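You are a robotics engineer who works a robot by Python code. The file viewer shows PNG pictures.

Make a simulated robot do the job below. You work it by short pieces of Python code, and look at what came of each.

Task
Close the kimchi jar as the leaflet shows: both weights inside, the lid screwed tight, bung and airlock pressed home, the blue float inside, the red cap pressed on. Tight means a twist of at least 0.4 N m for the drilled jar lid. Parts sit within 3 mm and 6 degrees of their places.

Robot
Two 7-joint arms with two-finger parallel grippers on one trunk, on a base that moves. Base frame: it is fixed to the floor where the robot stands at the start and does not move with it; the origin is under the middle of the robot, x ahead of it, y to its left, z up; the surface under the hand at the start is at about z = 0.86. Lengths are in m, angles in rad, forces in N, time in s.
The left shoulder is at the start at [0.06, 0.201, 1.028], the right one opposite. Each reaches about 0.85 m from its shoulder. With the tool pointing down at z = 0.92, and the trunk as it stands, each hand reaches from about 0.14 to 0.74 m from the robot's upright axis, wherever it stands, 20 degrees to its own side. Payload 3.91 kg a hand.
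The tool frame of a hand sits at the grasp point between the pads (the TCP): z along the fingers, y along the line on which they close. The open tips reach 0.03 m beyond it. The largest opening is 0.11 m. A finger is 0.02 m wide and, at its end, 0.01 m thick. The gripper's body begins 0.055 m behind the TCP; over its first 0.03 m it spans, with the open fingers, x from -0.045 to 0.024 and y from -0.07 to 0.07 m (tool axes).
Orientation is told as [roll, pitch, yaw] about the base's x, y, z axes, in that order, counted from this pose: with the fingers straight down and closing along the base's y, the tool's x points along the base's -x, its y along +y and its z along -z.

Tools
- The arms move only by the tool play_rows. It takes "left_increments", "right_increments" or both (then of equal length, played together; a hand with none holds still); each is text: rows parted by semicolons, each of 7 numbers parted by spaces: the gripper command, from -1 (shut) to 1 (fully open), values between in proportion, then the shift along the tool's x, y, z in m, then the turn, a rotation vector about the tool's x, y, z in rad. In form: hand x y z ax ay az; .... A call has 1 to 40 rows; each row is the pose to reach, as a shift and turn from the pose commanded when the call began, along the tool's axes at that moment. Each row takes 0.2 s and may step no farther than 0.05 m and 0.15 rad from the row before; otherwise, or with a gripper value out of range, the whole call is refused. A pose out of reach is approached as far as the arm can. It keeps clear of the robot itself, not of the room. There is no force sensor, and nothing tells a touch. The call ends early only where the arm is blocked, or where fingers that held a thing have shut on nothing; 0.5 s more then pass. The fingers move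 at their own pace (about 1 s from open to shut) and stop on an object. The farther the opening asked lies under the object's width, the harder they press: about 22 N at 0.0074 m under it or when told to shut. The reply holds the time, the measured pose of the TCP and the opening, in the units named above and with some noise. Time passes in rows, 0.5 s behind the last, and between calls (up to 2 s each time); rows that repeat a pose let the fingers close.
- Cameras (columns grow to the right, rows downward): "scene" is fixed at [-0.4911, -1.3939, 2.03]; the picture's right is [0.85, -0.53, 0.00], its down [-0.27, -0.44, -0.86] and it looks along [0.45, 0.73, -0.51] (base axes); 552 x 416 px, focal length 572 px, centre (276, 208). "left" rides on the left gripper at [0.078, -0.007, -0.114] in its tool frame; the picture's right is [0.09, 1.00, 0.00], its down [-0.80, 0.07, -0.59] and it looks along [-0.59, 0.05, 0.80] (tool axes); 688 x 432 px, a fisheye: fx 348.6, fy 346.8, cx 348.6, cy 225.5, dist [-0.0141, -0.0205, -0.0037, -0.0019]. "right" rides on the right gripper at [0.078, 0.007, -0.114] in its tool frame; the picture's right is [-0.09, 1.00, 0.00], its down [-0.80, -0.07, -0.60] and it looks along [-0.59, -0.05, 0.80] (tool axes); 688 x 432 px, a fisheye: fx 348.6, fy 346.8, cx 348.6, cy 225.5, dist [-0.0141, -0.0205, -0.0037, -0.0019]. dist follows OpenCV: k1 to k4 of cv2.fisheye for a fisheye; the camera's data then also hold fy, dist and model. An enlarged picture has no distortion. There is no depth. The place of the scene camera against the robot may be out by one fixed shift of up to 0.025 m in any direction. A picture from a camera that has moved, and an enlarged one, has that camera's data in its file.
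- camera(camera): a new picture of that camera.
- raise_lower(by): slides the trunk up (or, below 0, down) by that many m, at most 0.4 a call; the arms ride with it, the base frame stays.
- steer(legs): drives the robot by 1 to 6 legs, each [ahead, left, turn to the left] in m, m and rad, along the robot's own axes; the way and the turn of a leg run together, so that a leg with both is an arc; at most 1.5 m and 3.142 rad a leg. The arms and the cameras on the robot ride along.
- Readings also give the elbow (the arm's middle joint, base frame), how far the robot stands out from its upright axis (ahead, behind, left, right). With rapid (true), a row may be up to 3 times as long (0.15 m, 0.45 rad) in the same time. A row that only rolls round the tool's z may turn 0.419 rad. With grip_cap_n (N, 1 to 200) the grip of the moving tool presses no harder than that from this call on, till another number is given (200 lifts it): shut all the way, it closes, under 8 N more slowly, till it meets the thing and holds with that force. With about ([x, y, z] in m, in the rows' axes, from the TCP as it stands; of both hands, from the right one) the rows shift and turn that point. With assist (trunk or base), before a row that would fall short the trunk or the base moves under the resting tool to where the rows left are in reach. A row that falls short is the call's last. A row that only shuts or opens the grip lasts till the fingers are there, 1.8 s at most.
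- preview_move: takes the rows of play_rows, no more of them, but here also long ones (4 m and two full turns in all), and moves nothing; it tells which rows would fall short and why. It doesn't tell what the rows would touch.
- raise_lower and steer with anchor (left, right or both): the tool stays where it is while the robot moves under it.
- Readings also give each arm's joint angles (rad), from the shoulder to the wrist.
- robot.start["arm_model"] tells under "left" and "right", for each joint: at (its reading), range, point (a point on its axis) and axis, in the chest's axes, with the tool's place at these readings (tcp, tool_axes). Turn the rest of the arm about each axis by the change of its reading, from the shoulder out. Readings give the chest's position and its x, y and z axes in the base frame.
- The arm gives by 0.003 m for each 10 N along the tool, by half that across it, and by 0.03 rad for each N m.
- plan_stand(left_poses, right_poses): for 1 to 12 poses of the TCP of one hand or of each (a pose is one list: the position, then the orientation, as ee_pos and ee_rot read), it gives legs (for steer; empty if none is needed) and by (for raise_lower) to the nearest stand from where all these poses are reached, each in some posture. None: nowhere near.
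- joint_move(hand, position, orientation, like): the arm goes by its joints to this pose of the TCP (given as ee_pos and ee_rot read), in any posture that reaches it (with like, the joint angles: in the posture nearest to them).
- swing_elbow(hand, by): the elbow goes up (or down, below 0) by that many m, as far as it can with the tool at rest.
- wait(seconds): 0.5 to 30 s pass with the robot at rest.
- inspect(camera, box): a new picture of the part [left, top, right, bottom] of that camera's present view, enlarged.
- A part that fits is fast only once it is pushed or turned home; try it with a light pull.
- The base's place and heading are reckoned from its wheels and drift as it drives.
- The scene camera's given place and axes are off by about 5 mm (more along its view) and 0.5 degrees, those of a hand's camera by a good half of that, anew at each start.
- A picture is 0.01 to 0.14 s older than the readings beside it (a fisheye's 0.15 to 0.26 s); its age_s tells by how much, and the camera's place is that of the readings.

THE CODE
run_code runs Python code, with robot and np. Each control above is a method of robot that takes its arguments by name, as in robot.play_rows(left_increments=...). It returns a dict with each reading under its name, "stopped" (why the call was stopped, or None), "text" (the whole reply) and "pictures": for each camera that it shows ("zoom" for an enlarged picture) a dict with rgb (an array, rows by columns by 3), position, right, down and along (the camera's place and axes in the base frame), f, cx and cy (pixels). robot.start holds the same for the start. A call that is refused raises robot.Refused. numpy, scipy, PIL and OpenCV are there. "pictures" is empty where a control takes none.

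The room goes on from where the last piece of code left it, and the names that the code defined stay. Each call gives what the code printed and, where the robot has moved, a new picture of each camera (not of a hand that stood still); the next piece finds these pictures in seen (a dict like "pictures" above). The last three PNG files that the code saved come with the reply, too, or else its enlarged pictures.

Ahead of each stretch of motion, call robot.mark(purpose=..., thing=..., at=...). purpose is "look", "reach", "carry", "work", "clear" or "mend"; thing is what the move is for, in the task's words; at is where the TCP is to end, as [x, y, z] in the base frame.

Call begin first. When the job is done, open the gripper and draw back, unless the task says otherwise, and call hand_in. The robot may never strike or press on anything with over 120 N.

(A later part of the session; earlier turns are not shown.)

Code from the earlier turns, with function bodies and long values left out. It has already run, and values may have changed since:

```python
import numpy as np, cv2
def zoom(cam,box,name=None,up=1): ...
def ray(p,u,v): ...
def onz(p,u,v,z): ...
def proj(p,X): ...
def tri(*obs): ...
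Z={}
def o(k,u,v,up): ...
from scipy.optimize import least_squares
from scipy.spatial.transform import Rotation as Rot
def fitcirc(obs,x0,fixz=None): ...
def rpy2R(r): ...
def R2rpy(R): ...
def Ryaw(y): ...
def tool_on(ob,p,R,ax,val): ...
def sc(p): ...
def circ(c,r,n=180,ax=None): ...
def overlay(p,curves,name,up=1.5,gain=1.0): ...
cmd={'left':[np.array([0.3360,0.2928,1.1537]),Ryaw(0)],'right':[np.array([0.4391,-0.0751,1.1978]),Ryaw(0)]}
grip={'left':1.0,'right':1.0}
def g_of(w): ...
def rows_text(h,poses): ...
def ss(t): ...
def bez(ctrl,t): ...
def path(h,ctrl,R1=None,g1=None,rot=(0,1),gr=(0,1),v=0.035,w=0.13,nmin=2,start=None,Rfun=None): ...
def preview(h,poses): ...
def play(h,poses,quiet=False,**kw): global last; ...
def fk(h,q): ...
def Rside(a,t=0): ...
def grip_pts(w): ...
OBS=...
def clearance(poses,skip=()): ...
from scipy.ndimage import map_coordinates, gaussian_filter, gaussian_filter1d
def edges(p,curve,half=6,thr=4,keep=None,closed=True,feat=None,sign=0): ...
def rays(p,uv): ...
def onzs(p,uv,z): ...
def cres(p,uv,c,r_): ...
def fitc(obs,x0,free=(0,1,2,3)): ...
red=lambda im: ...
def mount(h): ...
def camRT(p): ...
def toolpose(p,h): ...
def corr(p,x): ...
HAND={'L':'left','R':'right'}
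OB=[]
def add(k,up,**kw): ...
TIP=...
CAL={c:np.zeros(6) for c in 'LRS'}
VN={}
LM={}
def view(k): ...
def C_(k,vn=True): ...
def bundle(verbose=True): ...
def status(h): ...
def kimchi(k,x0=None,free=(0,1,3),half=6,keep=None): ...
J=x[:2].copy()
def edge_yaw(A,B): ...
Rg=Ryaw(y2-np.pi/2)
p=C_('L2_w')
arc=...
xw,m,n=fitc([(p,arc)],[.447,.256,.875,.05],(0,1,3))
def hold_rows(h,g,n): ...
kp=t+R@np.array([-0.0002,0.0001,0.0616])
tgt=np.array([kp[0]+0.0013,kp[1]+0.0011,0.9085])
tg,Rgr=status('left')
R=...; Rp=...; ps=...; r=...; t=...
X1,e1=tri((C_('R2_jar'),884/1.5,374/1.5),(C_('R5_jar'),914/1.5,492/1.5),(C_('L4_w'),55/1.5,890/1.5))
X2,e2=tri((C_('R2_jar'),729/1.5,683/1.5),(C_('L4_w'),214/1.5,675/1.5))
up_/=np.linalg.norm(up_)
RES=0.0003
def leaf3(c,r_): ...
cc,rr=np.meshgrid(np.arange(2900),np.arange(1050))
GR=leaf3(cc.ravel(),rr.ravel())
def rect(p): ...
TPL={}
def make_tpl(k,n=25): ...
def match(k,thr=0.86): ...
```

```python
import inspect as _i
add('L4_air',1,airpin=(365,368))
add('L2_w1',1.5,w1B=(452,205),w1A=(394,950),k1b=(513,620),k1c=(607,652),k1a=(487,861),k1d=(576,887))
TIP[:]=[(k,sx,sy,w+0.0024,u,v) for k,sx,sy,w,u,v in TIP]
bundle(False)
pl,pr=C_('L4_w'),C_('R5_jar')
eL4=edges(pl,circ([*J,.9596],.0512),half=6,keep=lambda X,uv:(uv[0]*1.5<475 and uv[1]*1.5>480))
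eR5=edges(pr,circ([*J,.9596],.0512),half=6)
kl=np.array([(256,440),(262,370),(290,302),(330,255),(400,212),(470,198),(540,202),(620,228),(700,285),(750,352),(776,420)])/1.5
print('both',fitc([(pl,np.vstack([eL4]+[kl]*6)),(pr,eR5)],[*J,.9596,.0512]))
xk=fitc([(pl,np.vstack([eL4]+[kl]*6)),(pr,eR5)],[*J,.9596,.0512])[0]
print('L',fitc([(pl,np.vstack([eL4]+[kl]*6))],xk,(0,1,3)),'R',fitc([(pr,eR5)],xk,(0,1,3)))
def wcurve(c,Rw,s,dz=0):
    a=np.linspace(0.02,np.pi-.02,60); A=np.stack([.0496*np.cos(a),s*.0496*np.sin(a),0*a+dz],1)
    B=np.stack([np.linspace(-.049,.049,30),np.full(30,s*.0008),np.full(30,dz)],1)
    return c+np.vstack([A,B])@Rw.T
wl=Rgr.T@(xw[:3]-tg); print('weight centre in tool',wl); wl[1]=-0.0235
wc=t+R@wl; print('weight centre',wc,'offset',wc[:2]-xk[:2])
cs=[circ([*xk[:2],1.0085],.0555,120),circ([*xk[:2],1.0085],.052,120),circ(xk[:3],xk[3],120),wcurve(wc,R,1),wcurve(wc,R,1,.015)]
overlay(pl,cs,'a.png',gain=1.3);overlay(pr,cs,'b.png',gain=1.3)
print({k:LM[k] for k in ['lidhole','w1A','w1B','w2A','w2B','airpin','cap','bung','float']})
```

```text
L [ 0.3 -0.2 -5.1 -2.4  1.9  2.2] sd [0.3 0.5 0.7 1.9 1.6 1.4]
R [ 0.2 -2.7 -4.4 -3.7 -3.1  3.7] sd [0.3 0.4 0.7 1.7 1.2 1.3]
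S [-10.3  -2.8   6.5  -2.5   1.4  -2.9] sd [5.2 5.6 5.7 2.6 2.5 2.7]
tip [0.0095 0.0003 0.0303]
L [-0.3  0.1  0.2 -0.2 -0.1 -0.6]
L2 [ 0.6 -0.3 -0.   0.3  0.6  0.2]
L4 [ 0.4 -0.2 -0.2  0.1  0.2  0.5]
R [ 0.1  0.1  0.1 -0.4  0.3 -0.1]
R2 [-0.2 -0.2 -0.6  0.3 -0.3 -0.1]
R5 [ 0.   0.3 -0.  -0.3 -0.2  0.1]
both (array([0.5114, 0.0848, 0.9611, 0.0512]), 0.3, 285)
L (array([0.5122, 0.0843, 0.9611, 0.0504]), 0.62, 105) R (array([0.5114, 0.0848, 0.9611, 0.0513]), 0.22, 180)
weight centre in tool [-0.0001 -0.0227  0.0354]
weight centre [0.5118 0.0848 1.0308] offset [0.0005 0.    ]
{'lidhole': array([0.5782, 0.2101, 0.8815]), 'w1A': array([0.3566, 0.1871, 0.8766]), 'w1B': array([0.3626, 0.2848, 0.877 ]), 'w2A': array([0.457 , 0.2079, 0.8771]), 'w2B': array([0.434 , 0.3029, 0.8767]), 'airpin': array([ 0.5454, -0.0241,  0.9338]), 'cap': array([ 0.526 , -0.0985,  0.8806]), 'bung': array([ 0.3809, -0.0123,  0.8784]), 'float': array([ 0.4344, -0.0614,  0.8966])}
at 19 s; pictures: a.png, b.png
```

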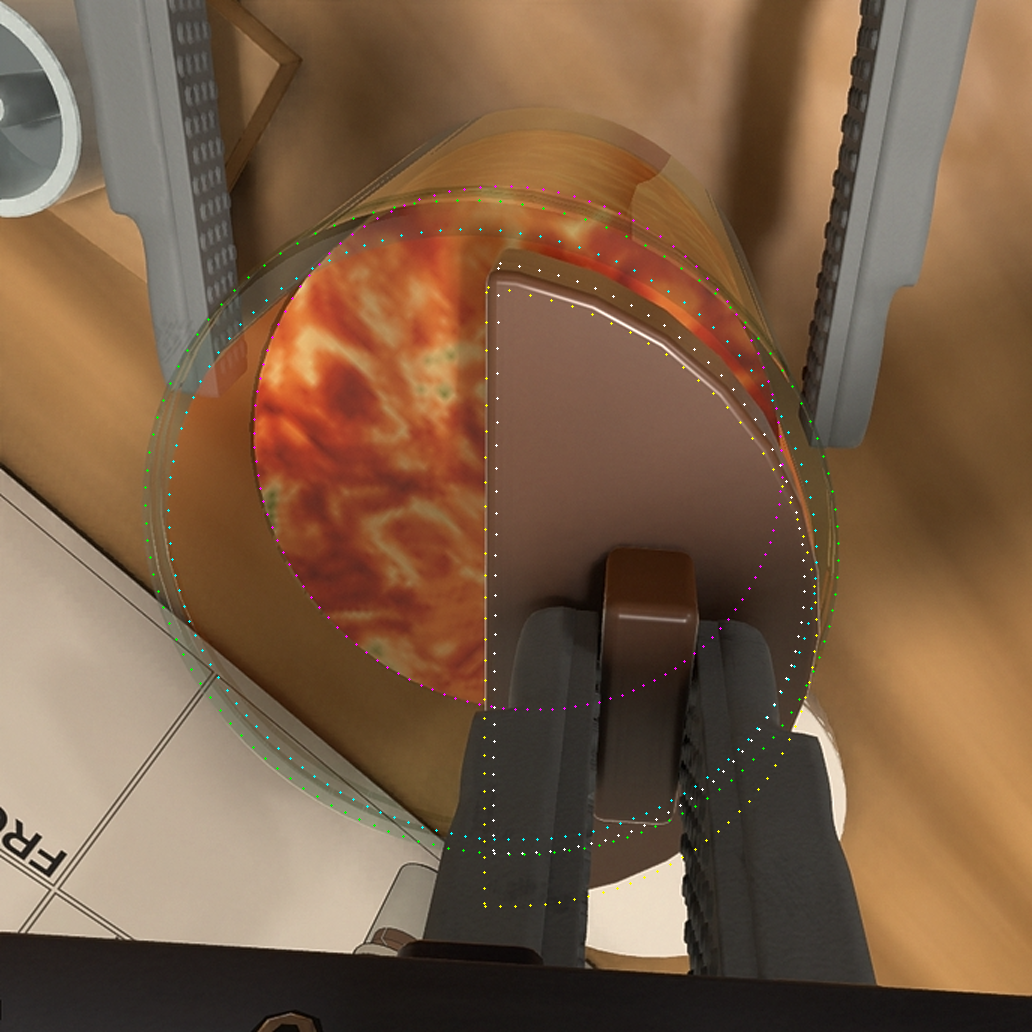

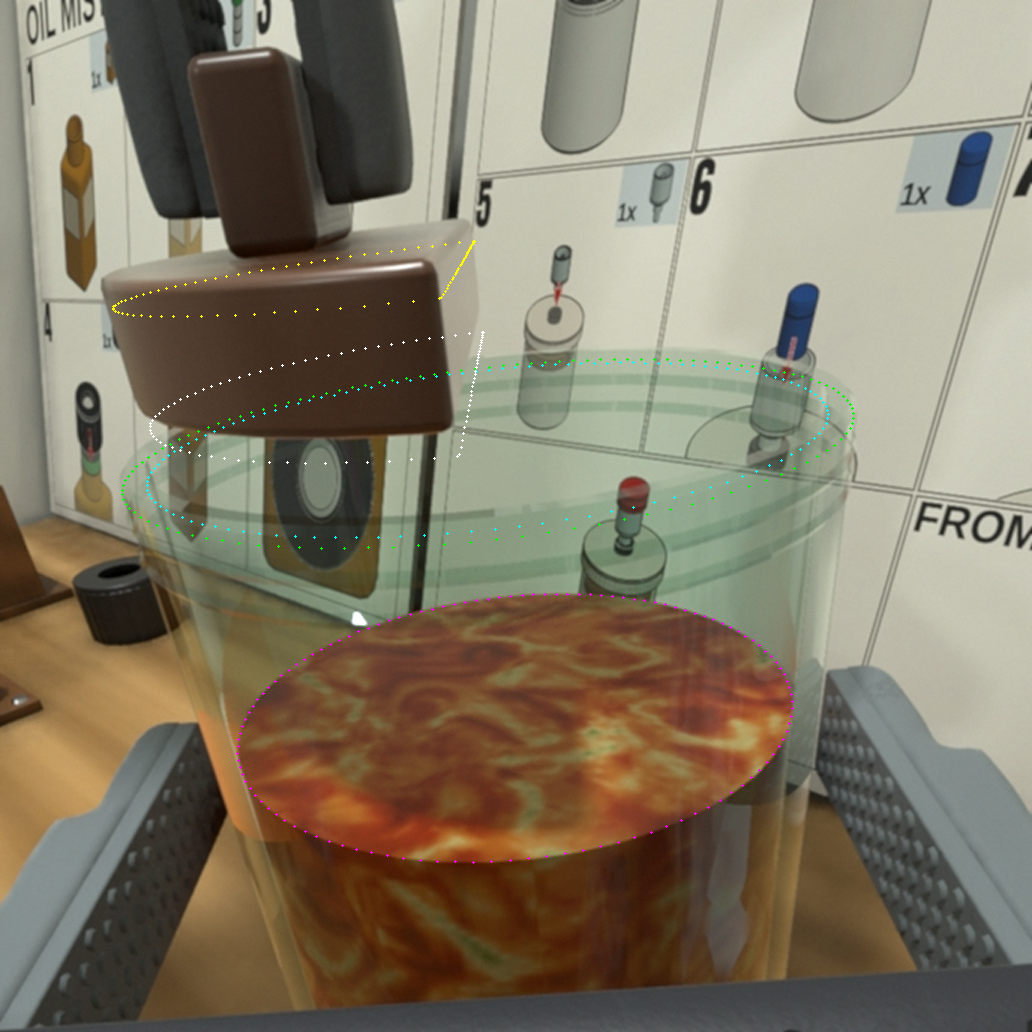

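```python
Xc,e=tri((pl,494/1.5,277/1.5),(pr,428/1.5,265/1.5)); print(Xc,e,R.T@(Xc-t))
Xb,e=tri((pl,505/1.5,250/1.5),(pr,451/1.5,429/1.5)); print(Xb,e,R.T@(Xb-t))
arc4=np.array([(545,281),(600,302),(662,338),(718,381),(765,430),(797,490),(817,570),(819,640),(806,700),(670,858),(595,887)])/1.5
for zz in (1.032,1.033,1.034):
    xx=fitc([(pl,arc4)],[.511,.085,zz,.0496],(0,1,3)); print(xx,R.T@(xx[0][:3]-t))
xw=fitc([(C_('L2_w'),arc)],[.447,.256,.8765,.05],(0,1,3))[0]; print(xw,Rgr.T@(xw[:3]-tg))
rimL4=np.array([(144,500),(148,570),(170,645),(205,708),(260,768),(330,812),(400,840),(838,560)])/1.5
rimR5=np.array([(121,474),(150,440),(480,357),(650,348),(720,351),(830,374),(855,402)])/1.5
print('rim',fitc([(pl,rimL4),(pr,rimR5)],[.511,.085,1.01,.055]))
inL4=np.array([(163,520),(172,450),(200,380),(270,305),(380,247),(470,235),(560,245),(180,600),(200,640)])/1.5
print('inner',fitc([(pl,inL4)],[.511,.085,1.0105,.052],(0,1,3)))
```

```text
[0.4742 0.0497 1.0341] [0.0002, 0.0002] [ 0.0514 -0.0217  0.0324]
[0.474  0.0492 1.0193] [0.0003, 0.0003] [ 0.0517 -0.0219  0.0472]
(array([0.5097, 0.0835, 1.032 , 0.049 ]), 0.39, 11) [ 0.0023 -0.0228  0.0343]
(array([0.5092, 0.0832, 1.033 , 0.0487]), 0.39, 11) [ 0.0029 -0.0227  0.0333]
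(array([0.5088, 0.0829, 1.034 , 0.0483]), 0.39, 11) [ 0.0034 -0.0226  0.0323]
[0.4442 0.2548 0.8765 0.0495] [ 0.0008 -0.0224  0.0339]
rim (array([0.5116, 0.0849, 1.0105, 0.0553]), 0.36, 15)
inner (array([0.5114, 0.0835, 1.0105, 0.0507]), 1.4, 9)
at 19 s; pictures: none, as the robot has not moved
```

```python
print('far corner',tool_on((pr,470/1.5,222/1.5),t,R,0,-0.047))
J=np.array([0.5115,0.0848]); KZ=0.9611; RIM=1.0105; OBS['jar']=(*J,.056,RIM)
c0=cmd['left'][0]+[0.0012,0.0008,0]; tgt=np.array([c0[0],c0[1],1.0085])
robot.mark(purpose='carry',thing='first weight',at=tgt.tolist())
ps=[(c0+[0,0,-0.003],Rp,-1)]; ps+=path('left',[tgt],v=0.011,start=ps[-1])
r=play('left',ps); t,R=status('left')
Z['L5_w']=zoom('left',[175,25,445,280]); Z['R6_jar']=zoom('right',[200,0,500,260])
wc=np.array([*J,KZ+.015]); cs=[circ([*J,RIM],.0553,120),circ([*J,KZ],.0512,120),wcurve(wc,Rp,1),wcurve(wc,Rp,1,.015)]
overlay(C_('L5_w'),cs,'a.png',gain=1.3);overlay(C_('R6_jar'),cs,'b.png',gain=1.3)
```

```text
far corner [-0.047  -0.0223  0.0323]
left t 21.5 cmd [0.4971 0.1038 1.0085] err mm [-0.9 -0.4  2.3] rot err [-0.001  0.001 -0.003] w 0.0115 q [-0.417, 0.574, -0.103, 1.466, -0.29, 1.232, 1.223]
left tool by camera [0.497  0.1019 1.0102] minus cmd mm [-0.2 -1.9  1.7] rot [-0.0025  0.0012 -0.0005]
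at 22 s; pictures: scene, left, a.png, b.png
```

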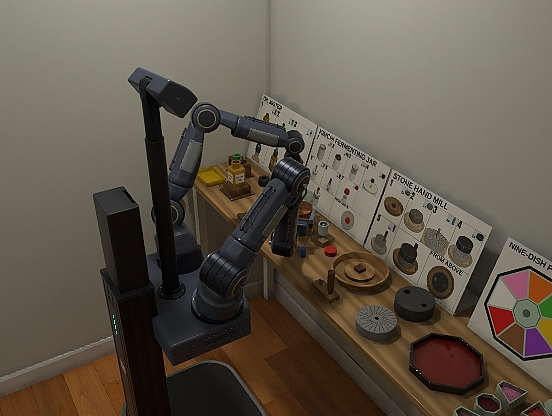

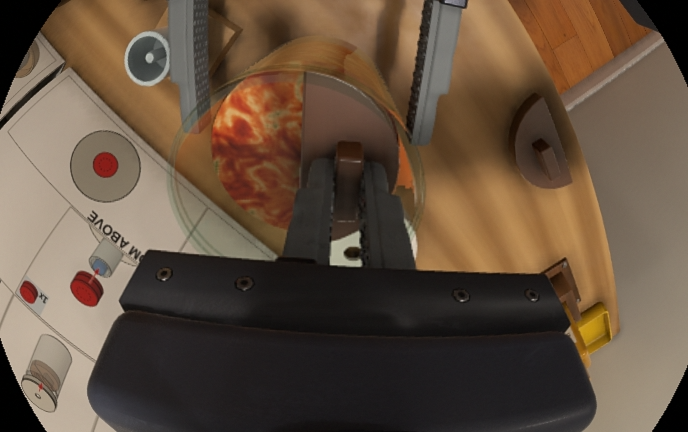

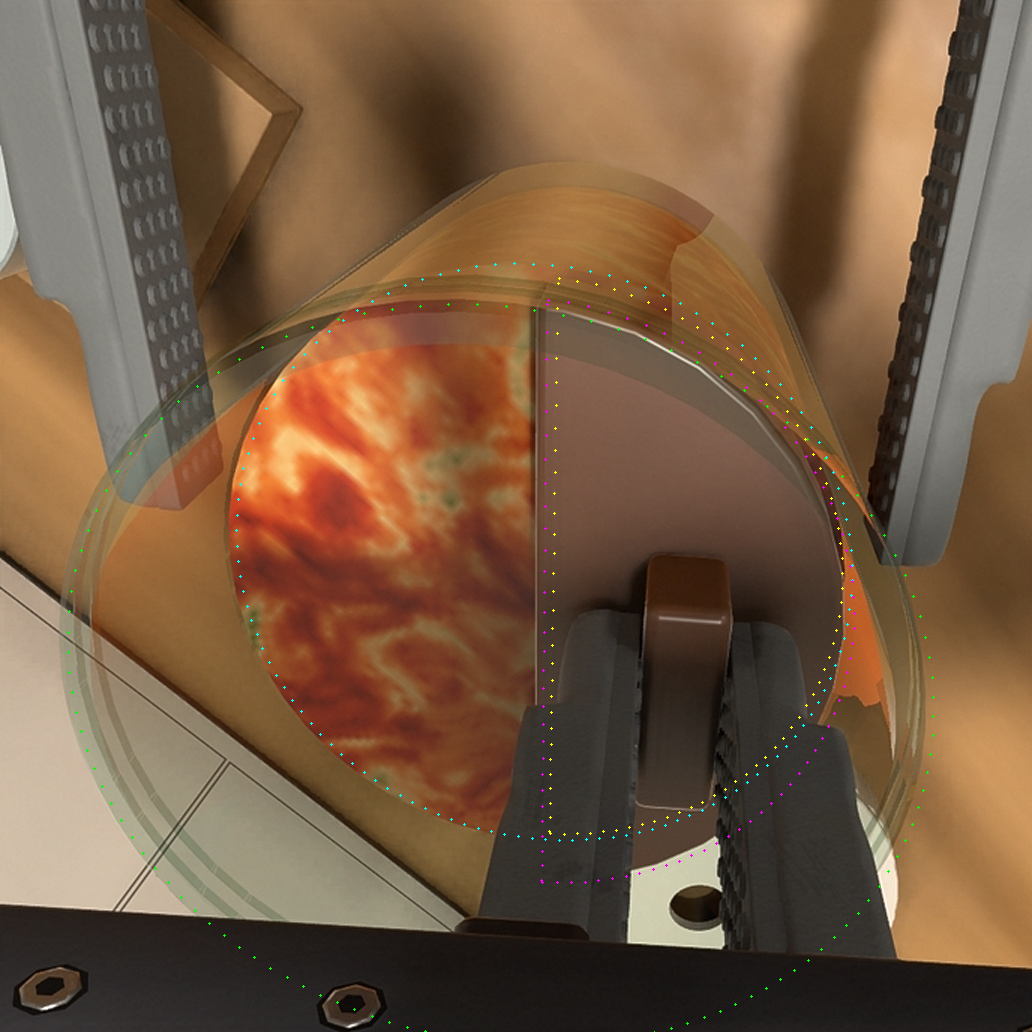

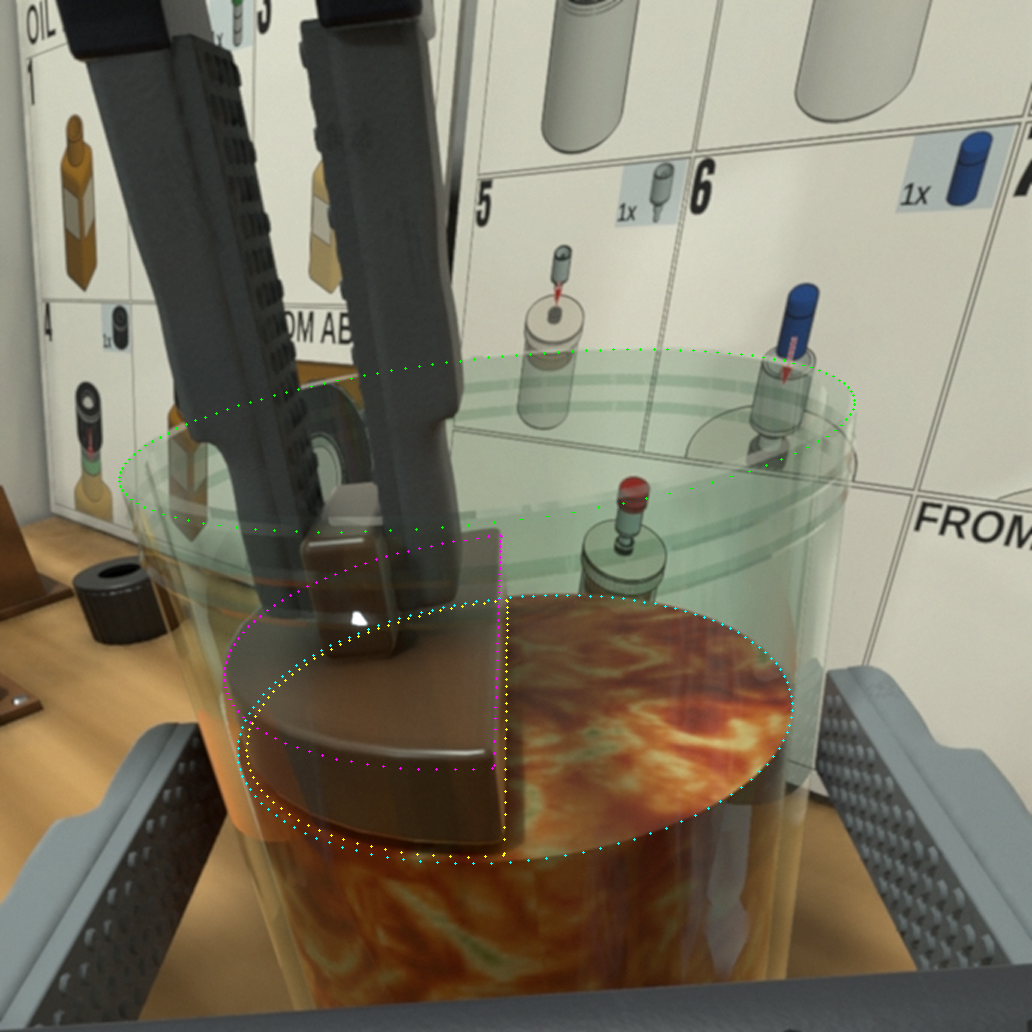

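```python
Z['L5_leaf']=zoom('left',[40,110,200,290]); print(match('L5_leaf'))
from scipy.spatial import cKDTree
def hands_gap(h,poses):
    oh='right' if h=='left' else 'left'
    T=cKDTree(grip_pts((grip[oh]+1)*.055)@cmd[oh][1].T+cmd[oh][0])
    return round(min(T.query(grip_pts((g+1)*.055)@R.T+p)[0].min() for p,R,g in poses),3)
place1=cmd['left'][0]+Rp[:,1]*0.0003+[0,0,-0.0012]; go=g_of(0.020)
K1=np.mean([LM['k1'+c] for c in 'abcd'],0); y1=edge_yaw(LM['w1A'],LM['w1B']); print(K1,np.degrees(y1))
Rg=Ryaw(y1+np.pi/2); pre=np.array([K1[0]+.0012,K1[1]+.001,0.95])
a_=[(place1,Rp,-1),(place1,Rp,go),(place1,Rp,go)]
top=place1+[0,0,0.045]
b_=[(place1+[0,0,0.008],Rp,go),(place1+[0,0,0.024],Rp,go),(top,Rp,go)]
def flow(h,ctrl,start,**kw):
    return path(h,ctrl,start=start,**kw)
b_=path('left',[place1+[0,0,0.06],place1+[0,0,0.1],place1+[0,0,0.12],pre+[0,0,0.17],pre+[0,0,0.08],pre],Rg,g1=g_of(0.034),rot=(0.2,0.9),gr=(0.35,0.8),v=0.035,start=a_[-1])
for p_,R_,g_ in b_: print(np.round(p_,3),end='; ')
print(clearance(b_[4:]),hands_gap('left',b_))
robot.mark(purpose='clear',thing='first weight',at=top.tolist())
r=play('left',a_)
if r['left_gripper_width']>0.016:
    robot.mark(purpose='reach',thing='second weight',at=[K1[0],K1[1],0.909])
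    r=play('left',b_); t,R=status('left')
    Z['L6_w']=zoom('left',[255,30,445,260],'a.png',1.5); Z['R7_jar']=zoom('right',[200,0,500,260])
    overlay(C_('R7_jar'),cs,'b.png',gain=1.3)
```

```text
6
[0.3818 0.2347 0.897 ] -3.547169642267224
[0.497 0.104 1.019]; [0.497 0.104 1.041]; [0.493 0.108 1.075]; [0.48  0.124 1.097]; [0.464 0.143 1.102]; [0.446 0.163 1.098]; [0.426 0.186 1.087]; [0.408 0.207 1.067]; [0.394 0.223 1.04 ]; [0.386 0.232 1.008]; [0.383 0.235 0.979]; [0.383 0.236 0.96 ]; [0.383 0.236 0.95 ]; {'jar': 0.0613, 'bung': 0.2097, 'float': 0.2351, 'cap': 0.2821, 'air': 0.1983, 'handle': 0.3922, 'lid': 0.1169, 'oil': 0.1377, 'table': 0.06, 'leaf': 0.1774} 0.022
left t 22.6 cmd [0.4969 0.104  1.0073] err mm [-1.9 -0.7  1.5] rot err [-0.003  0.003 -0.003] w 0.0194 q [-0.415, 0.576, -0.105, 1.473, -0.29, 1.223, 1.223]
left t 25.5 cmd [0.383  0.2357 0.95  ] err mm [-0.7  0.1  0.7] rot err [-0.002  0.002 -0.001] w 0.0345 q [-0.328, 0.244, -0.332, 2.018, -0.342, 0.923, 1.724]
left tool by camera [0.382  0.2351 0.9507] minus cmd mm [-1.  -0.7  0.7] rot [-0.0002  0.0019  0.0008]
at 26 s; pictures: scene, right, left, a.png, b.png
```

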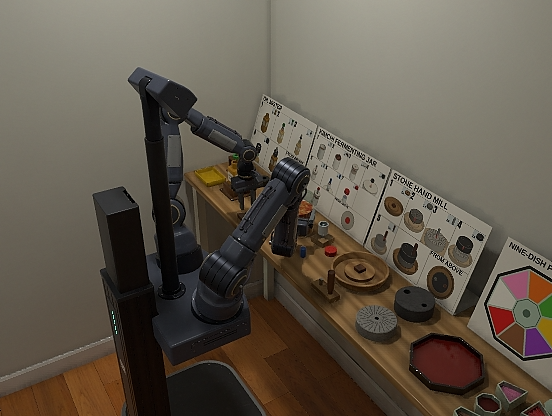

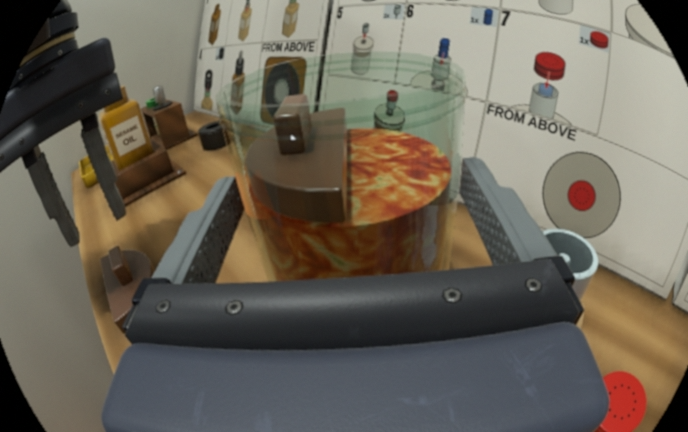

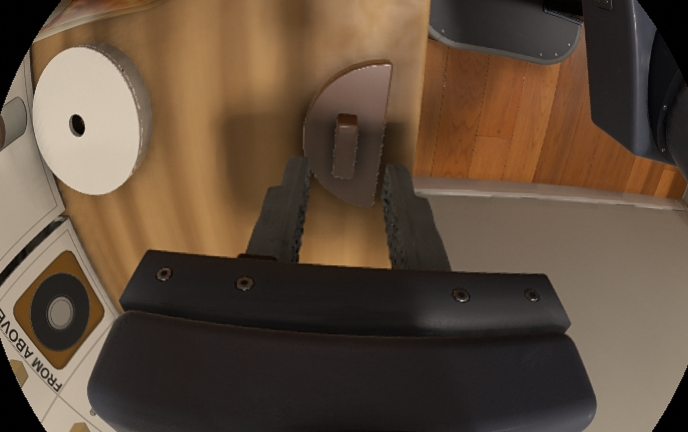

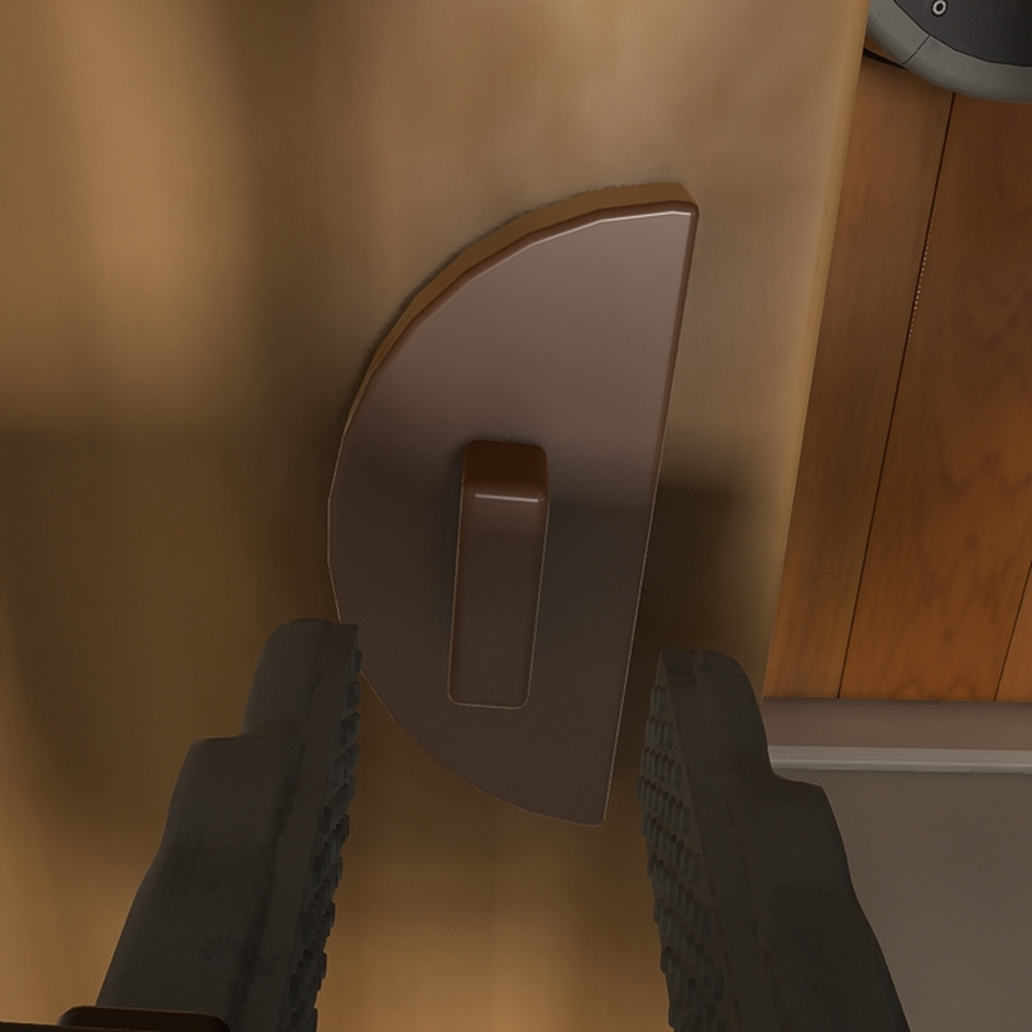

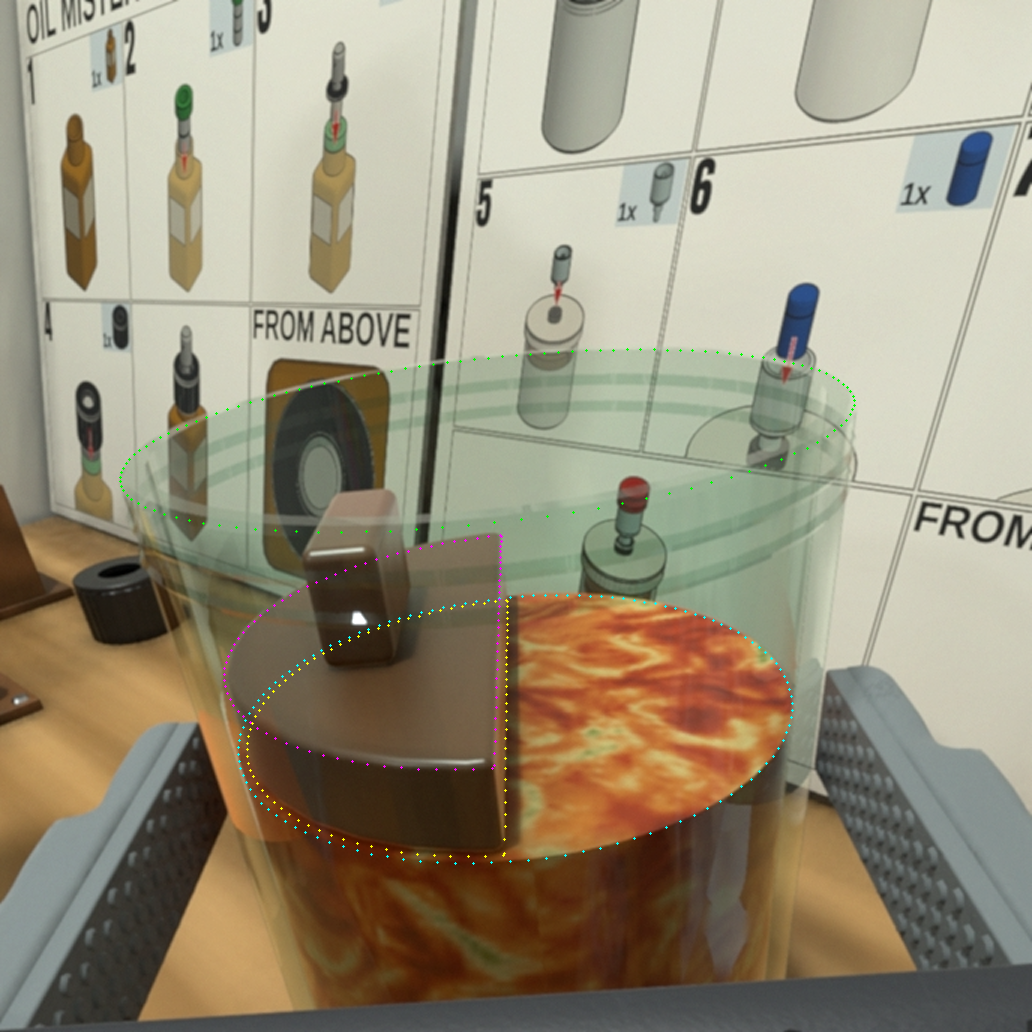

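```python
Z['L6_lid']=zoom('left',[28,38,160,200]); Z['L6_hole']=zoom('left',[50,98,106,154],'b.png'); Z['L6_leaf']=zoom('left',[10,230,120,370])
add('L6_w',1.5,w1A=(694,208),w1B=(602,822),k1d=(465,490),k1a=(545,496),k1c=(451,699),k1b=(525,704))
def hole_centre(k,X,r_,half=6,name=None):
    p=C_(k); x=np.array([*X,r_])
    for hf in(half,3): e=edges(p,circ(x[:3],x[3],90),half=hf,sign=1); x,m,n=fitc([(p,e)],x,(0,1,3))
    if name:
        OB[:]=[q for q in OB if not(q[0]==k and q[1]==name)]; OB.append((k,name,*proj(p,x[:3])[0]))
    return x,m,n
for k,hf in (('L_w',3),('R_jar',3),('L2_lid',5),('L6_hole',12)): print(k,hole_centre(k,LM['lidhole'],.009,hf,'lidhole'))
print(match('L6_leaf'),match('R7_jar'))
bundle(False)
p=C_('L6_w')
for uv in [(694,208),(602,822)]: print('corner',R.T@(onz(p,uv[0]/1.5,uv[1]/1.5,.8765)-t))
print('knob',np.mean([R.T@(onz(p,uv[0]/1.5,uv[1]/1.5,.8962)-t) for uv in[(465,490),(545,496),(451,699),(525,704)]],0))
print({k:LM[k] for k in ['lidhole','w1A','w1B','w2A','w2B','airpin','cap','bung','float']})
Lc=LM['lidhole']
overlay(C_('L6_lid'),[circ(Lc,.06),circ(Lc-[0,0,.02],.0605),circ(Lc,.009,30)],'a.png')
```

```text
L_w (array([0.5783, 0.2101, 0.8815, 0.0092]), 0.04, 90)
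R_jar (array([0.5783, 0.2104, 0.8815, 0.0089]), 0.22, 90)
L2_lid (array([0.5785, 0.2102, 0.8815, 0.0093]), 0.01, 90)
L6_hole (array([0.5757, 0.2091, 0.8815, 0.0083]), 0.66, 27)
5 14
L [ 0.5  0.  -5.1 -2.6  1.6  1.1] sd [0.3 0.4 0.6 1.6 1.4 1.3]
R [ 0.1 -3.  -4.4 -6.6 -2.5  2. ] sd [0.3 0.4 0.6 1.5 1.1 1.3]
S [-8.3 -3.2  3.5 -2.7  0.7 -3.9] sd [5.  5.5 5.6 2.6 2.4 2.6]
tip [0.0095 0.0002 0.0299]
L [-0.3  0.   0.3  0.   0.3 -1.2]
L2 [ 1.1 -0.8  0.4  0.7  1.3 -0. ]
L4 [ 0.2 -0.  -0.2 -0.  -0.1  0.2]
L5 [ 0.4 -0.2  0.4  0.4  0.9  0.2]
L6 [ 0.6  2.  -2.4 -1.3 -0.4  0.5]
R [ 0.1 -0.   0.2 -0.3 -0.3 -0.1]
R2 [ 0.2 -0.2 -0.4  0.5  0.3 -0.3]
R5 [ 0.1  0.1 -0.1 -0.2  0.3  0.2]
R7 [ 0.1  0.1 -0.1 -0.5  0.2 -0.2]
corner [0.0494 0.0214 0.0742]
corner [-0.0474  0.0217  0.0742]
knob [ 0.0008 -0.0005  0.0545]
{'lidhole': array([0.579 , 0.2107, 0.8811]), 'w1A': array([0.3572, 0.187 , 0.8759]), 'w1B': array([0.363 , 0.2846, 0.8755]), 'w2A': array([0.4577, 0.2078, 0.8761]), 'w2B': array([0.4345, 0.303 , 0.8754]), 'airpin': array([ 0.5463, -0.0242,  0.9336]), 'cap': array([ 0.527 , -0.0988,  0.8804]), 'bung': array([ 0.3816, -0.0128,  0.8781]), 'float': array([ 0.4352, -0.0618,  0.8964])}
at 26 s; pictures: b.png, a.png
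```

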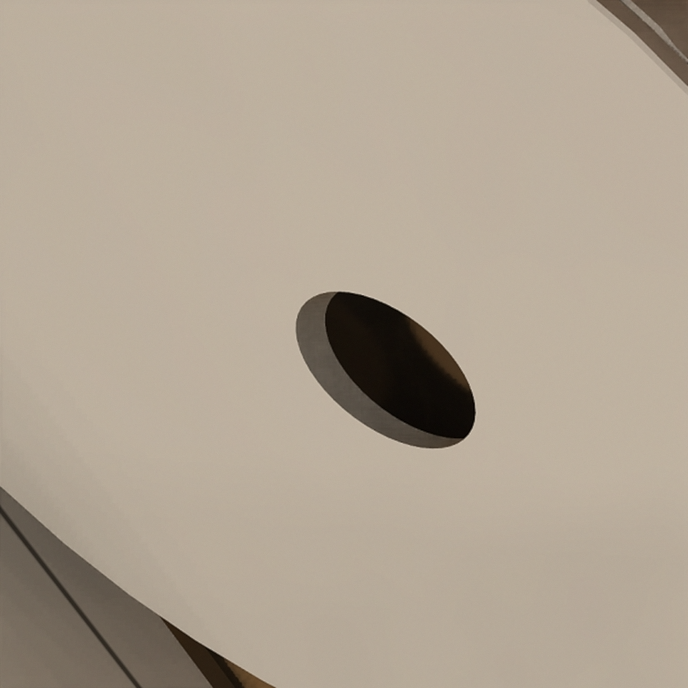

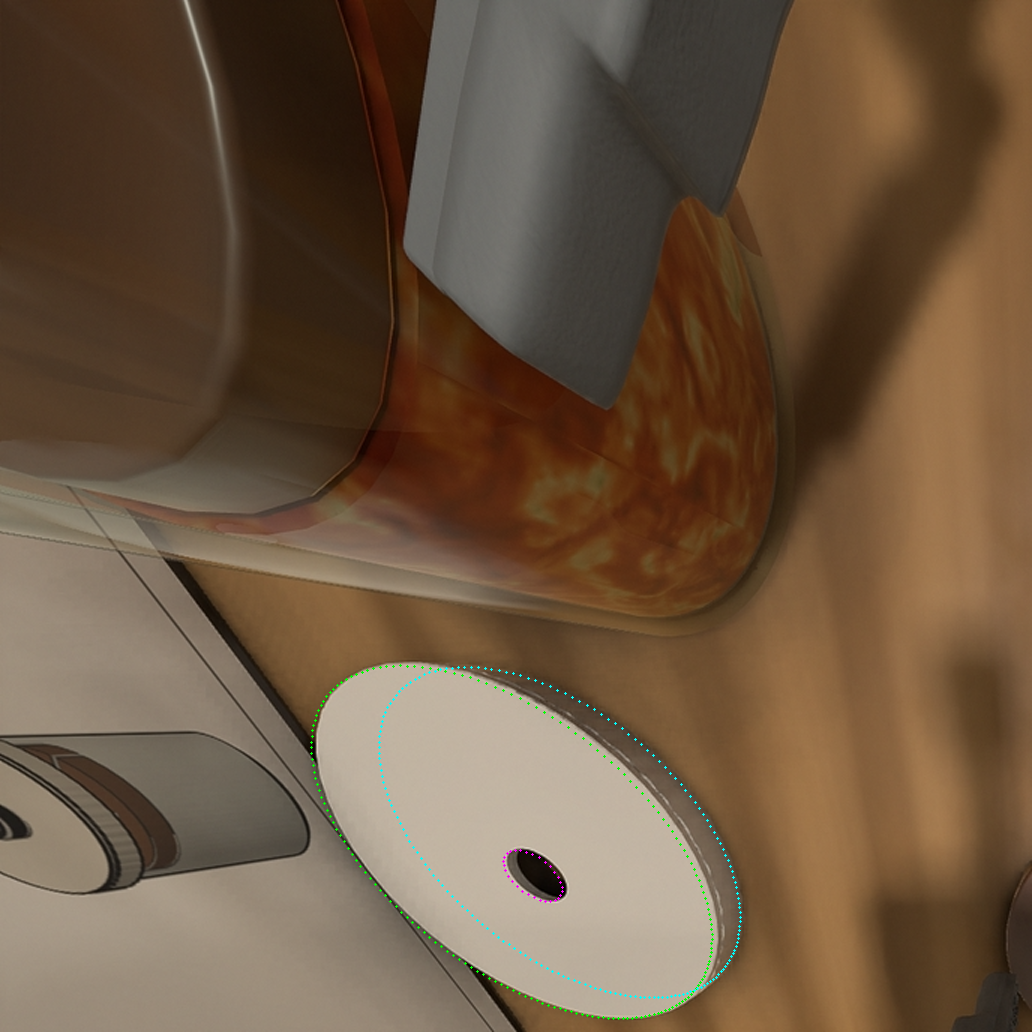

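```python
X=onz(C_('L6_hole'),386,370,.8811); print(hole_centre('L6_hole',X,.0092,6,'lidhole'))
for k in ['L6_w','L6_hole','L2_w','L2_lid','L4_w','L4_leaf']: print(k,Z[k]['position'],Z[k]['along'],Z[k]['age_s'])
FS={c:0. for c in 'LRS'}
def corr(p,x,fs=0):
    t,C=camRT(p); q=dict(p); q['position']=t+C@x[:3]; C=C@Rot.from_rotvec(x[3:6]).as_matrix()
    q['right'],q['down'],q['along']=C.T; q['f']=p['f']*(1+fs); return q
def C_(k,vn=True): return corr(Z[k],CAL[k[0]]+(VN.get(view(k),np.zeros(6)) if vn else 0),FS[k[0]])
def bundle(verbose=True,fsd=0.01):
    names=sorted({n for k,n,_,_ in OB if len({view(k2) for k2,n2,_,_ in OB if n2==n})>1})
    views=sorted({view(k) for k,_,_,_ in OB}-{'S'})
    X0=[leaf3(*TPL[n][:2]) if n in TPL else tri(*[(Z[k],u,v) for k,n2,u,v in OB if n2==n])[0] for n in names]
    keys=sorted({k for k,_,_,_ in OB}); by={k:[(names.index(n),u,v) for k2,n,u,v in OB if k2==k and n in names] for k in keys}
    def unpack(x):
        return {c:x[6*i:6*i+6] for i,c in enumerate('LRS')},x[18:21],dict(zip('LRS',x[21:24])),{v:x[24+6*i:30+6*i] for i,v in enumerate(views)},x[24+6*len(views):].reshape(-1,3)
    TP={k:toolpose(Z[k],HAND[k[0]]) for k,*_ in TIP}
    def res(x,show=False):
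        cal,tp,fs,vn,X=unpack(x); out=[]
        for k in keys:
            if not by[k]: continue
            p=corr(Z[k],cal[k[0]]+vn.get(view(k),0),fs[k[0]]); A=np.array(by[k]); Xi=X[A[:,0].astype(int)]
            dep=(Xi-p['position'])@p['along']; e=(proj(p,Xi)-A[:,1:])
            sm=np.array([0.0005 if names[int(i)][0] in 'kw' else 0.00015 for i in A[:,0]])
            sg=np.hypot(0.6,sm*p['f']/dep)
            out.append((e/sg[:,None]).ravel())
            if show: print(k,{names[int(i)]:round(float(np.linalg.norm(ee)*d/p['f']*1000),1) for i,ee,d in zip(A[:,0],e,dep)})
        for k,sx,sy,w,u,v in TIP:
            t,R=TP[k]; p=corr(Z[k],cal[k[0]],fs[k[0]])
            e=proj(p,t+R@np.array([sx*tp[0],sy*(w/2+tp[1]),tp[2]]))[0]-[u,v]; out.append(e/np.hypot(.8,.0002*p['f']/.16))
        out.append((tp-[.0095,0,.03])/[.001,.0006,.001])
        for c in 'LR': out.append(cal[c]/([.003]*3+[.005]*3))
        out.append(cal['S']/([.015]*3+[.008]*3)); out.append(x[21:24]/fsd); out.append((X-X0).ravel()/0.02)
        for v in views: out.append(vn[v]/([.0004]*3+[.001]*3))
        return np.concatenate(out)
    x0=np.concatenate([np.zeros(18),[.0095,0,.03],np.zeros(3+6*len(views)),np.ravel(X0)])
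    r=least_squares(res,x0,loss='soft_l1',x_scale=.001,f_scale=2,max_nfev=25)
    cal,tp,fs,vn,X=unpack(r.x); CAL.update(cal); VN.update(vn); LM.update(dict(zip(names,X))); FS.update(fs)
    sd=np.sqrt(np.diag(np.linalg.inv(r.jac.T@r.jac)))
    if verbose: res(r.x,True)
    for i,c in enumerate('LRS'): print(c,np.round(cal[c]*1000,1),'sd',np.round(sd[6*i:6*i+6]*1000,1),'f',round(fs[c],4),round(sd[21+i],4))
    print('tip',tp,'cost',r.cost)
    for v in views: print(v,np.round(vn[v]*1000,1))
bundle()
print({k:LM[k] for k in ['lidhole','w1A','w1B','w2A','w2B','airpin','cap','bung','float']})
```

```text
(array([0.5773, 0.2102, 0.8811, 0.0093]), 0.01, 90)
L6_w [0.3843 0.1566 1.0647] [-0.0171  0.5945 -0.8039] 0.177
L6_hole [0.3843 0.1566 1.0647] [-0.0171  0.5945 -0.8039] 0.177
L2_w [0.4417 0.3348 1.0698] [ 0.1896 -0.5678 -0.8011] 0.188
L2_lid [0.4417 0.3348 1.0698] [ 0.1896 -0.5678 -0.8011] 0.188
L4_w [0.4452 0.0416 1.1806] [ 0.3798  0.4533 -0.8064] 0.199
L4_leaf [0.4452 0.0416 1.1806] [ 0.3798  0.4533 -0.8064] 0.199
L2_lid {'lidhole': 0.1}
L2_w {'w2B': 0.1, 'w2A': 0.2, 'k2b': 0.5, 'k2c': 0.2, 'k2a': 0.1, 'k2d': 0.5, 'lidhole': 0.1}
L2_w1 {'w1B': 0.1, 'w1A': 0.6, 'k1b': 0.5, 'k1c': 0.6, 'k1a': 0.1, 'k1d': 0.6}
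L4_air {'airpin': 0.2}
L4_leaf {'lf0': 0.1, 'lf1': 0.0, 'lf2': 0.0, 'lf3': 0.0, 'lf4': 0.0, 'lf5': 0.0, 'lf9': 0.1, 'lf11': 0.0, 'lf12': 0.0, 'lf13': 0.0}
L5_leaf {'lf1': 0.0, 'lf2': 0.0, 'lf5': 0.0, 'lf9': 0.1, 'lf11': 0.1, 'lf13': 0.0}
L6_hole {'lidhole': 0.1}
L6_leaf {'lf30': 0.0, 'lf31': 0.1, 'lf36': 0.1, 'lf37': 0.1, 'lf38': 0.1}
L6_w {'w1A': 0.5, 'w1B': 0.8, 'k1d': 0.3, 'k1a': 0.2, 'k1c': 0.8, 'k1b': 0.6}
L_f2 {'scr3': 0.0}
L_small {'bung': 0.0, 'float': 0.1, 'cap': 0.1, 'airtop': 0.0, 'airpin': 0.2}
L_w {'w1A': 0.1, 'w1B': 0.1, 'k1a': 0.4, 'k1b': 1.0, 'k1c': 0.7, 'k1d': 0.4, 'w2A': 0.0, 'w2B': 0.0, 'k2a': 0.1, 'k2b': 0.7, 'k2c': 0.2, 'k2d': 0.7, 'lidhole': 0.1}
R2_air {'cap': 0.1, 'airpin': 0.2}
R2_jar {'lf0': 0.2, 'lf27': 0.0, 'lf29': 0.0, 'lf30': 0.1, 'lf31': 0.1, 'lf32': 0.0, 'lf33': 0.1, 'lf34': 0.0, 'lf35': 0.2, 'lf36': 0.1, 'lf37': 0.1, 'lf38': 0.1, 'lf39': 0.1}
R2_w {'w2A': 0.3, 'w2B': 0.2, 'k2a': 0.2, 'k2b': 0.2, 'k2c': 0.2, 'k2d': 0.4, 'k1a': 0.4, 'k1d': 0.1, 'k1b': 0.3, 'k1c': 0.2, 'scr1': 0.0, 'scr3': 0.0}
R5_jar {'lf0': 0.1, 'lf27': 0.1, 'lf28': 0.1, 'lf32': 0.1, 'lf33': 0.0, 'lf34': 0.0, 'lf39': 0.1}
R5_leaf {'lf0': 0.0, 'lf1': 0.0, 'lf2': 0.1, 'lf3': 0.0, 'lf4': 0.0, 'lf5': 0.1, 'lf7': 0.0, 'lf9': 0.1, 'lf11': 0.0, 'lf12': 0.1, 'lf13': 0.0, 'lf33': 0.1}
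R5_leaf2 {'lf27': 0.1}
R7_jar {'lf0': 0.1, 'lf27': 0.2, 'lf28': 0.1, 'lf29': 0.0, 'lf30': 0.0, 'lf31': 0.1, 'lf32': 0.0, 'lf33': 0.1, 'lf34': 0.1, 'lf35': 0.3, 'lf36': 0.1, 'lf37': 0.1, 'lf38': 0.1, 'lf39': 0.1}
R_jar {'w1A': 0.6, 'w1B': 0.4, 'k1a': 1.2, 'k1b': 0.5, 'k1c': 1.0, 'k1d': 0.4, 'w2A': 0.4, 'w2B': 0.3, 'k2a': 0.3, 'k2b': 0.1, 'k2c': 0.3, 'k2d': 0.3, 'scr1': 0.0, 'lidhole': 0.5}
R_small {'bung': 0.0, 'float': 0.1, 'cap': 0.1, 'airtop': 0.1, 'airpin': 0.0}
S3_leaf {'lf0': 0.1, 'lf1': 0.1, 'lf2': 0.1, 'lf3': 0.1, 'lf4': 0.1, 'lf5': 0.1, 'lf7': 0.1, 'lf9': 0.1, 'lf11': 0.2, 'lf12': 0.2, 'lf13': 0.1, 'lf28': 0.1, 'lf32': 0.1, 'lf33': 0.2, 'lf34': 0.1, 'lf39': 0.1}
S_jar {'lidhole': 0.1}
S_small {'bung': 0.0, 'float': 0.1, 'cap': 0.0, 'airtop': 0.1, 'airpin': 0.2}
L [ 1.1  0.4 -6.8 -0.7 -1.4  0.7] sd [0.4 0.4 0.9 1.7 1.8 1.3] f 0.009 0.0037
R [ 0.2 -2.8 -4.9 -5.4 -2.7  1.9] sd [0.3 0.4 0.8 1.6 1.1 1.3] f 0.0021 0.0023
S [-8.5 -6.7  0.7 -4.6  0.7 -5.2] sd [ 4.3  4.7 12.1  2.2  2.1  2.3] f 0.0012 0.0061
tip [0.0095 0.0003 0.0298] cost 57.18795879415626
L [-0.1  0.1  0.  -0.1  0.2 -1.3]
L2 [ 1.  -0.5  0.7  0.5  1.   0. ]
L4 [ 0.3 -0.1 -0.2 -0.2 -0.1  0.6]
L5 [ 0.5 -0.4  0.5  0.5  1.2  0.4]
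L6 [ 0.4  1.7 -2.1 -0.7 -0.4 -0. ]
R [ 0.1  0.1  0.3 -0.4 -0.3 -0. ]
R2 [ 0.2 -0.3 -0.3  0.6  0.4 -0.3]
R5 [ 0.1  0.1 -0.1 -0.1  0.3  0.2]
R7 [ 0.2  0.1 -0.2 -0.4  0.1 -0.3]
{'lidhole': array([0.5785, 0.2101, 0.8808]), 'w1A': array([0.3574, 0.1867, 0.876 ]), 'w1B': array([0.363 , 0.2843, 0.876 ]), 'w2A': array([0.4576, 0.2075, 0.8764]), 'w2B': array([0.4345, 0.3025, 0.8757]), 'airpin': array([ 0.5462, -0.0243,  0.9336]), 'cap': array([ 0.5271, -0.0989,  0.8804]), 'bung': array([ 0.3816, -0.0129,  0.8782]), 'float': array([ 0.4352, -0.0619,  0.8965])}
at 26 s; pictures: none, as the robot has not moved
```

```python
tgt=cmd['left'][0]+R@np.array([0.0005,-0.0005,0]); tgt[2]=0.9085
robot.mark(purpose='reach',thing='second weight',at=tgt.tolist())
ps=path('left',[tgt],g1=g_of(0.026),v=0.02); ps+=[(tgt,Rg,-1)]*2
r=play('left',ps); tg,Rgr=status('left')
if 0.008<r['left_gripper_width']<0.014:
    hov=place1-Rp[:,1]*0.0478; hov[2]=1.066
    ps=path('left',[tgt+[0,0,0.12],tgt+[0,0,0.2],hov+[-0.02,0.025,0.07],hov+[0,0,0.035],hov],Rp,rot=(0.15,0.9),v=0.035,w=0.14)
    for p_,R_,g_ in ps: print(np.round(p_,3),round(float(np.linalg.norm(p_[:2]-J)),3),end='; ')
    print(hands_gap('left',ps)); r=preview('left',ps)
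    if 'every row' in r['text']:
        robot.mark(purpose='carry',thing='second weight',at=[hov[0],hov[1],1.0075])
        r=play('left',ps); t,R=status('left')
        Z['L7_w']=zoom('left',[255,25,505,280],'a.png',1.5)
        Z['R8_jar']=zoom('right',[200,0,500,260],'b.png',1.5)
```

```text
left t 27.6 cmd [0.3835 0.2352 0.9085] err mm [-1.7 -0.3  1.6] rot err [-0.003  0.005 -0.001] w 0.0115 q [-0.286, 0.34, -0.342, 2.061, -0.339, 0.778, 1.716]
left tool by camera [0.382  0.2335 0.91  ] minus cmd mm [-1.5 -1.7  1.5] rot [-0.0035  0.0042  0.    ]
[0.383 0.235 0.92 ] 0.198; [0.384 0.235 0.943] 0.197; [0.386 0.233 0.978] 0.194; [0.391 0.227 1.012] 0.186; [0.402 0.215 1.043] 0.17; [0.417 0.198 1.068] 0.147; [0.437 0.176 1.087] 0.118; [0.459 0.152 1.099] 0.085; [0.482 0.126 1.105] 0.051; [0.505 0.1   1.103] 0.017; [0.523 0.08  1.092] 0.012; [0.53  0.071 1.076] 0.023; [0.531 0.07  1.066] 0.024; 0.063
13 rows: every row is in reach
left t 30.9 cmd [0.5307 0.0702 1.066 ] err mm [-0.7 -0.8  0.2] rot err [-0.001  0.004 -0.004] w 0.0115 q [-0.466, 0.672, -0.086, 1.161, -0.269, 1.454, 1.229]
left tool by camera [0.5293 0.0682 1.0666] minus cmd mm [-1.4 -2.   0.6] rot [-0.0022  0.0038 -0.0029]
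at 31 s; pictures: scene, right, left, a.png, b.png
```

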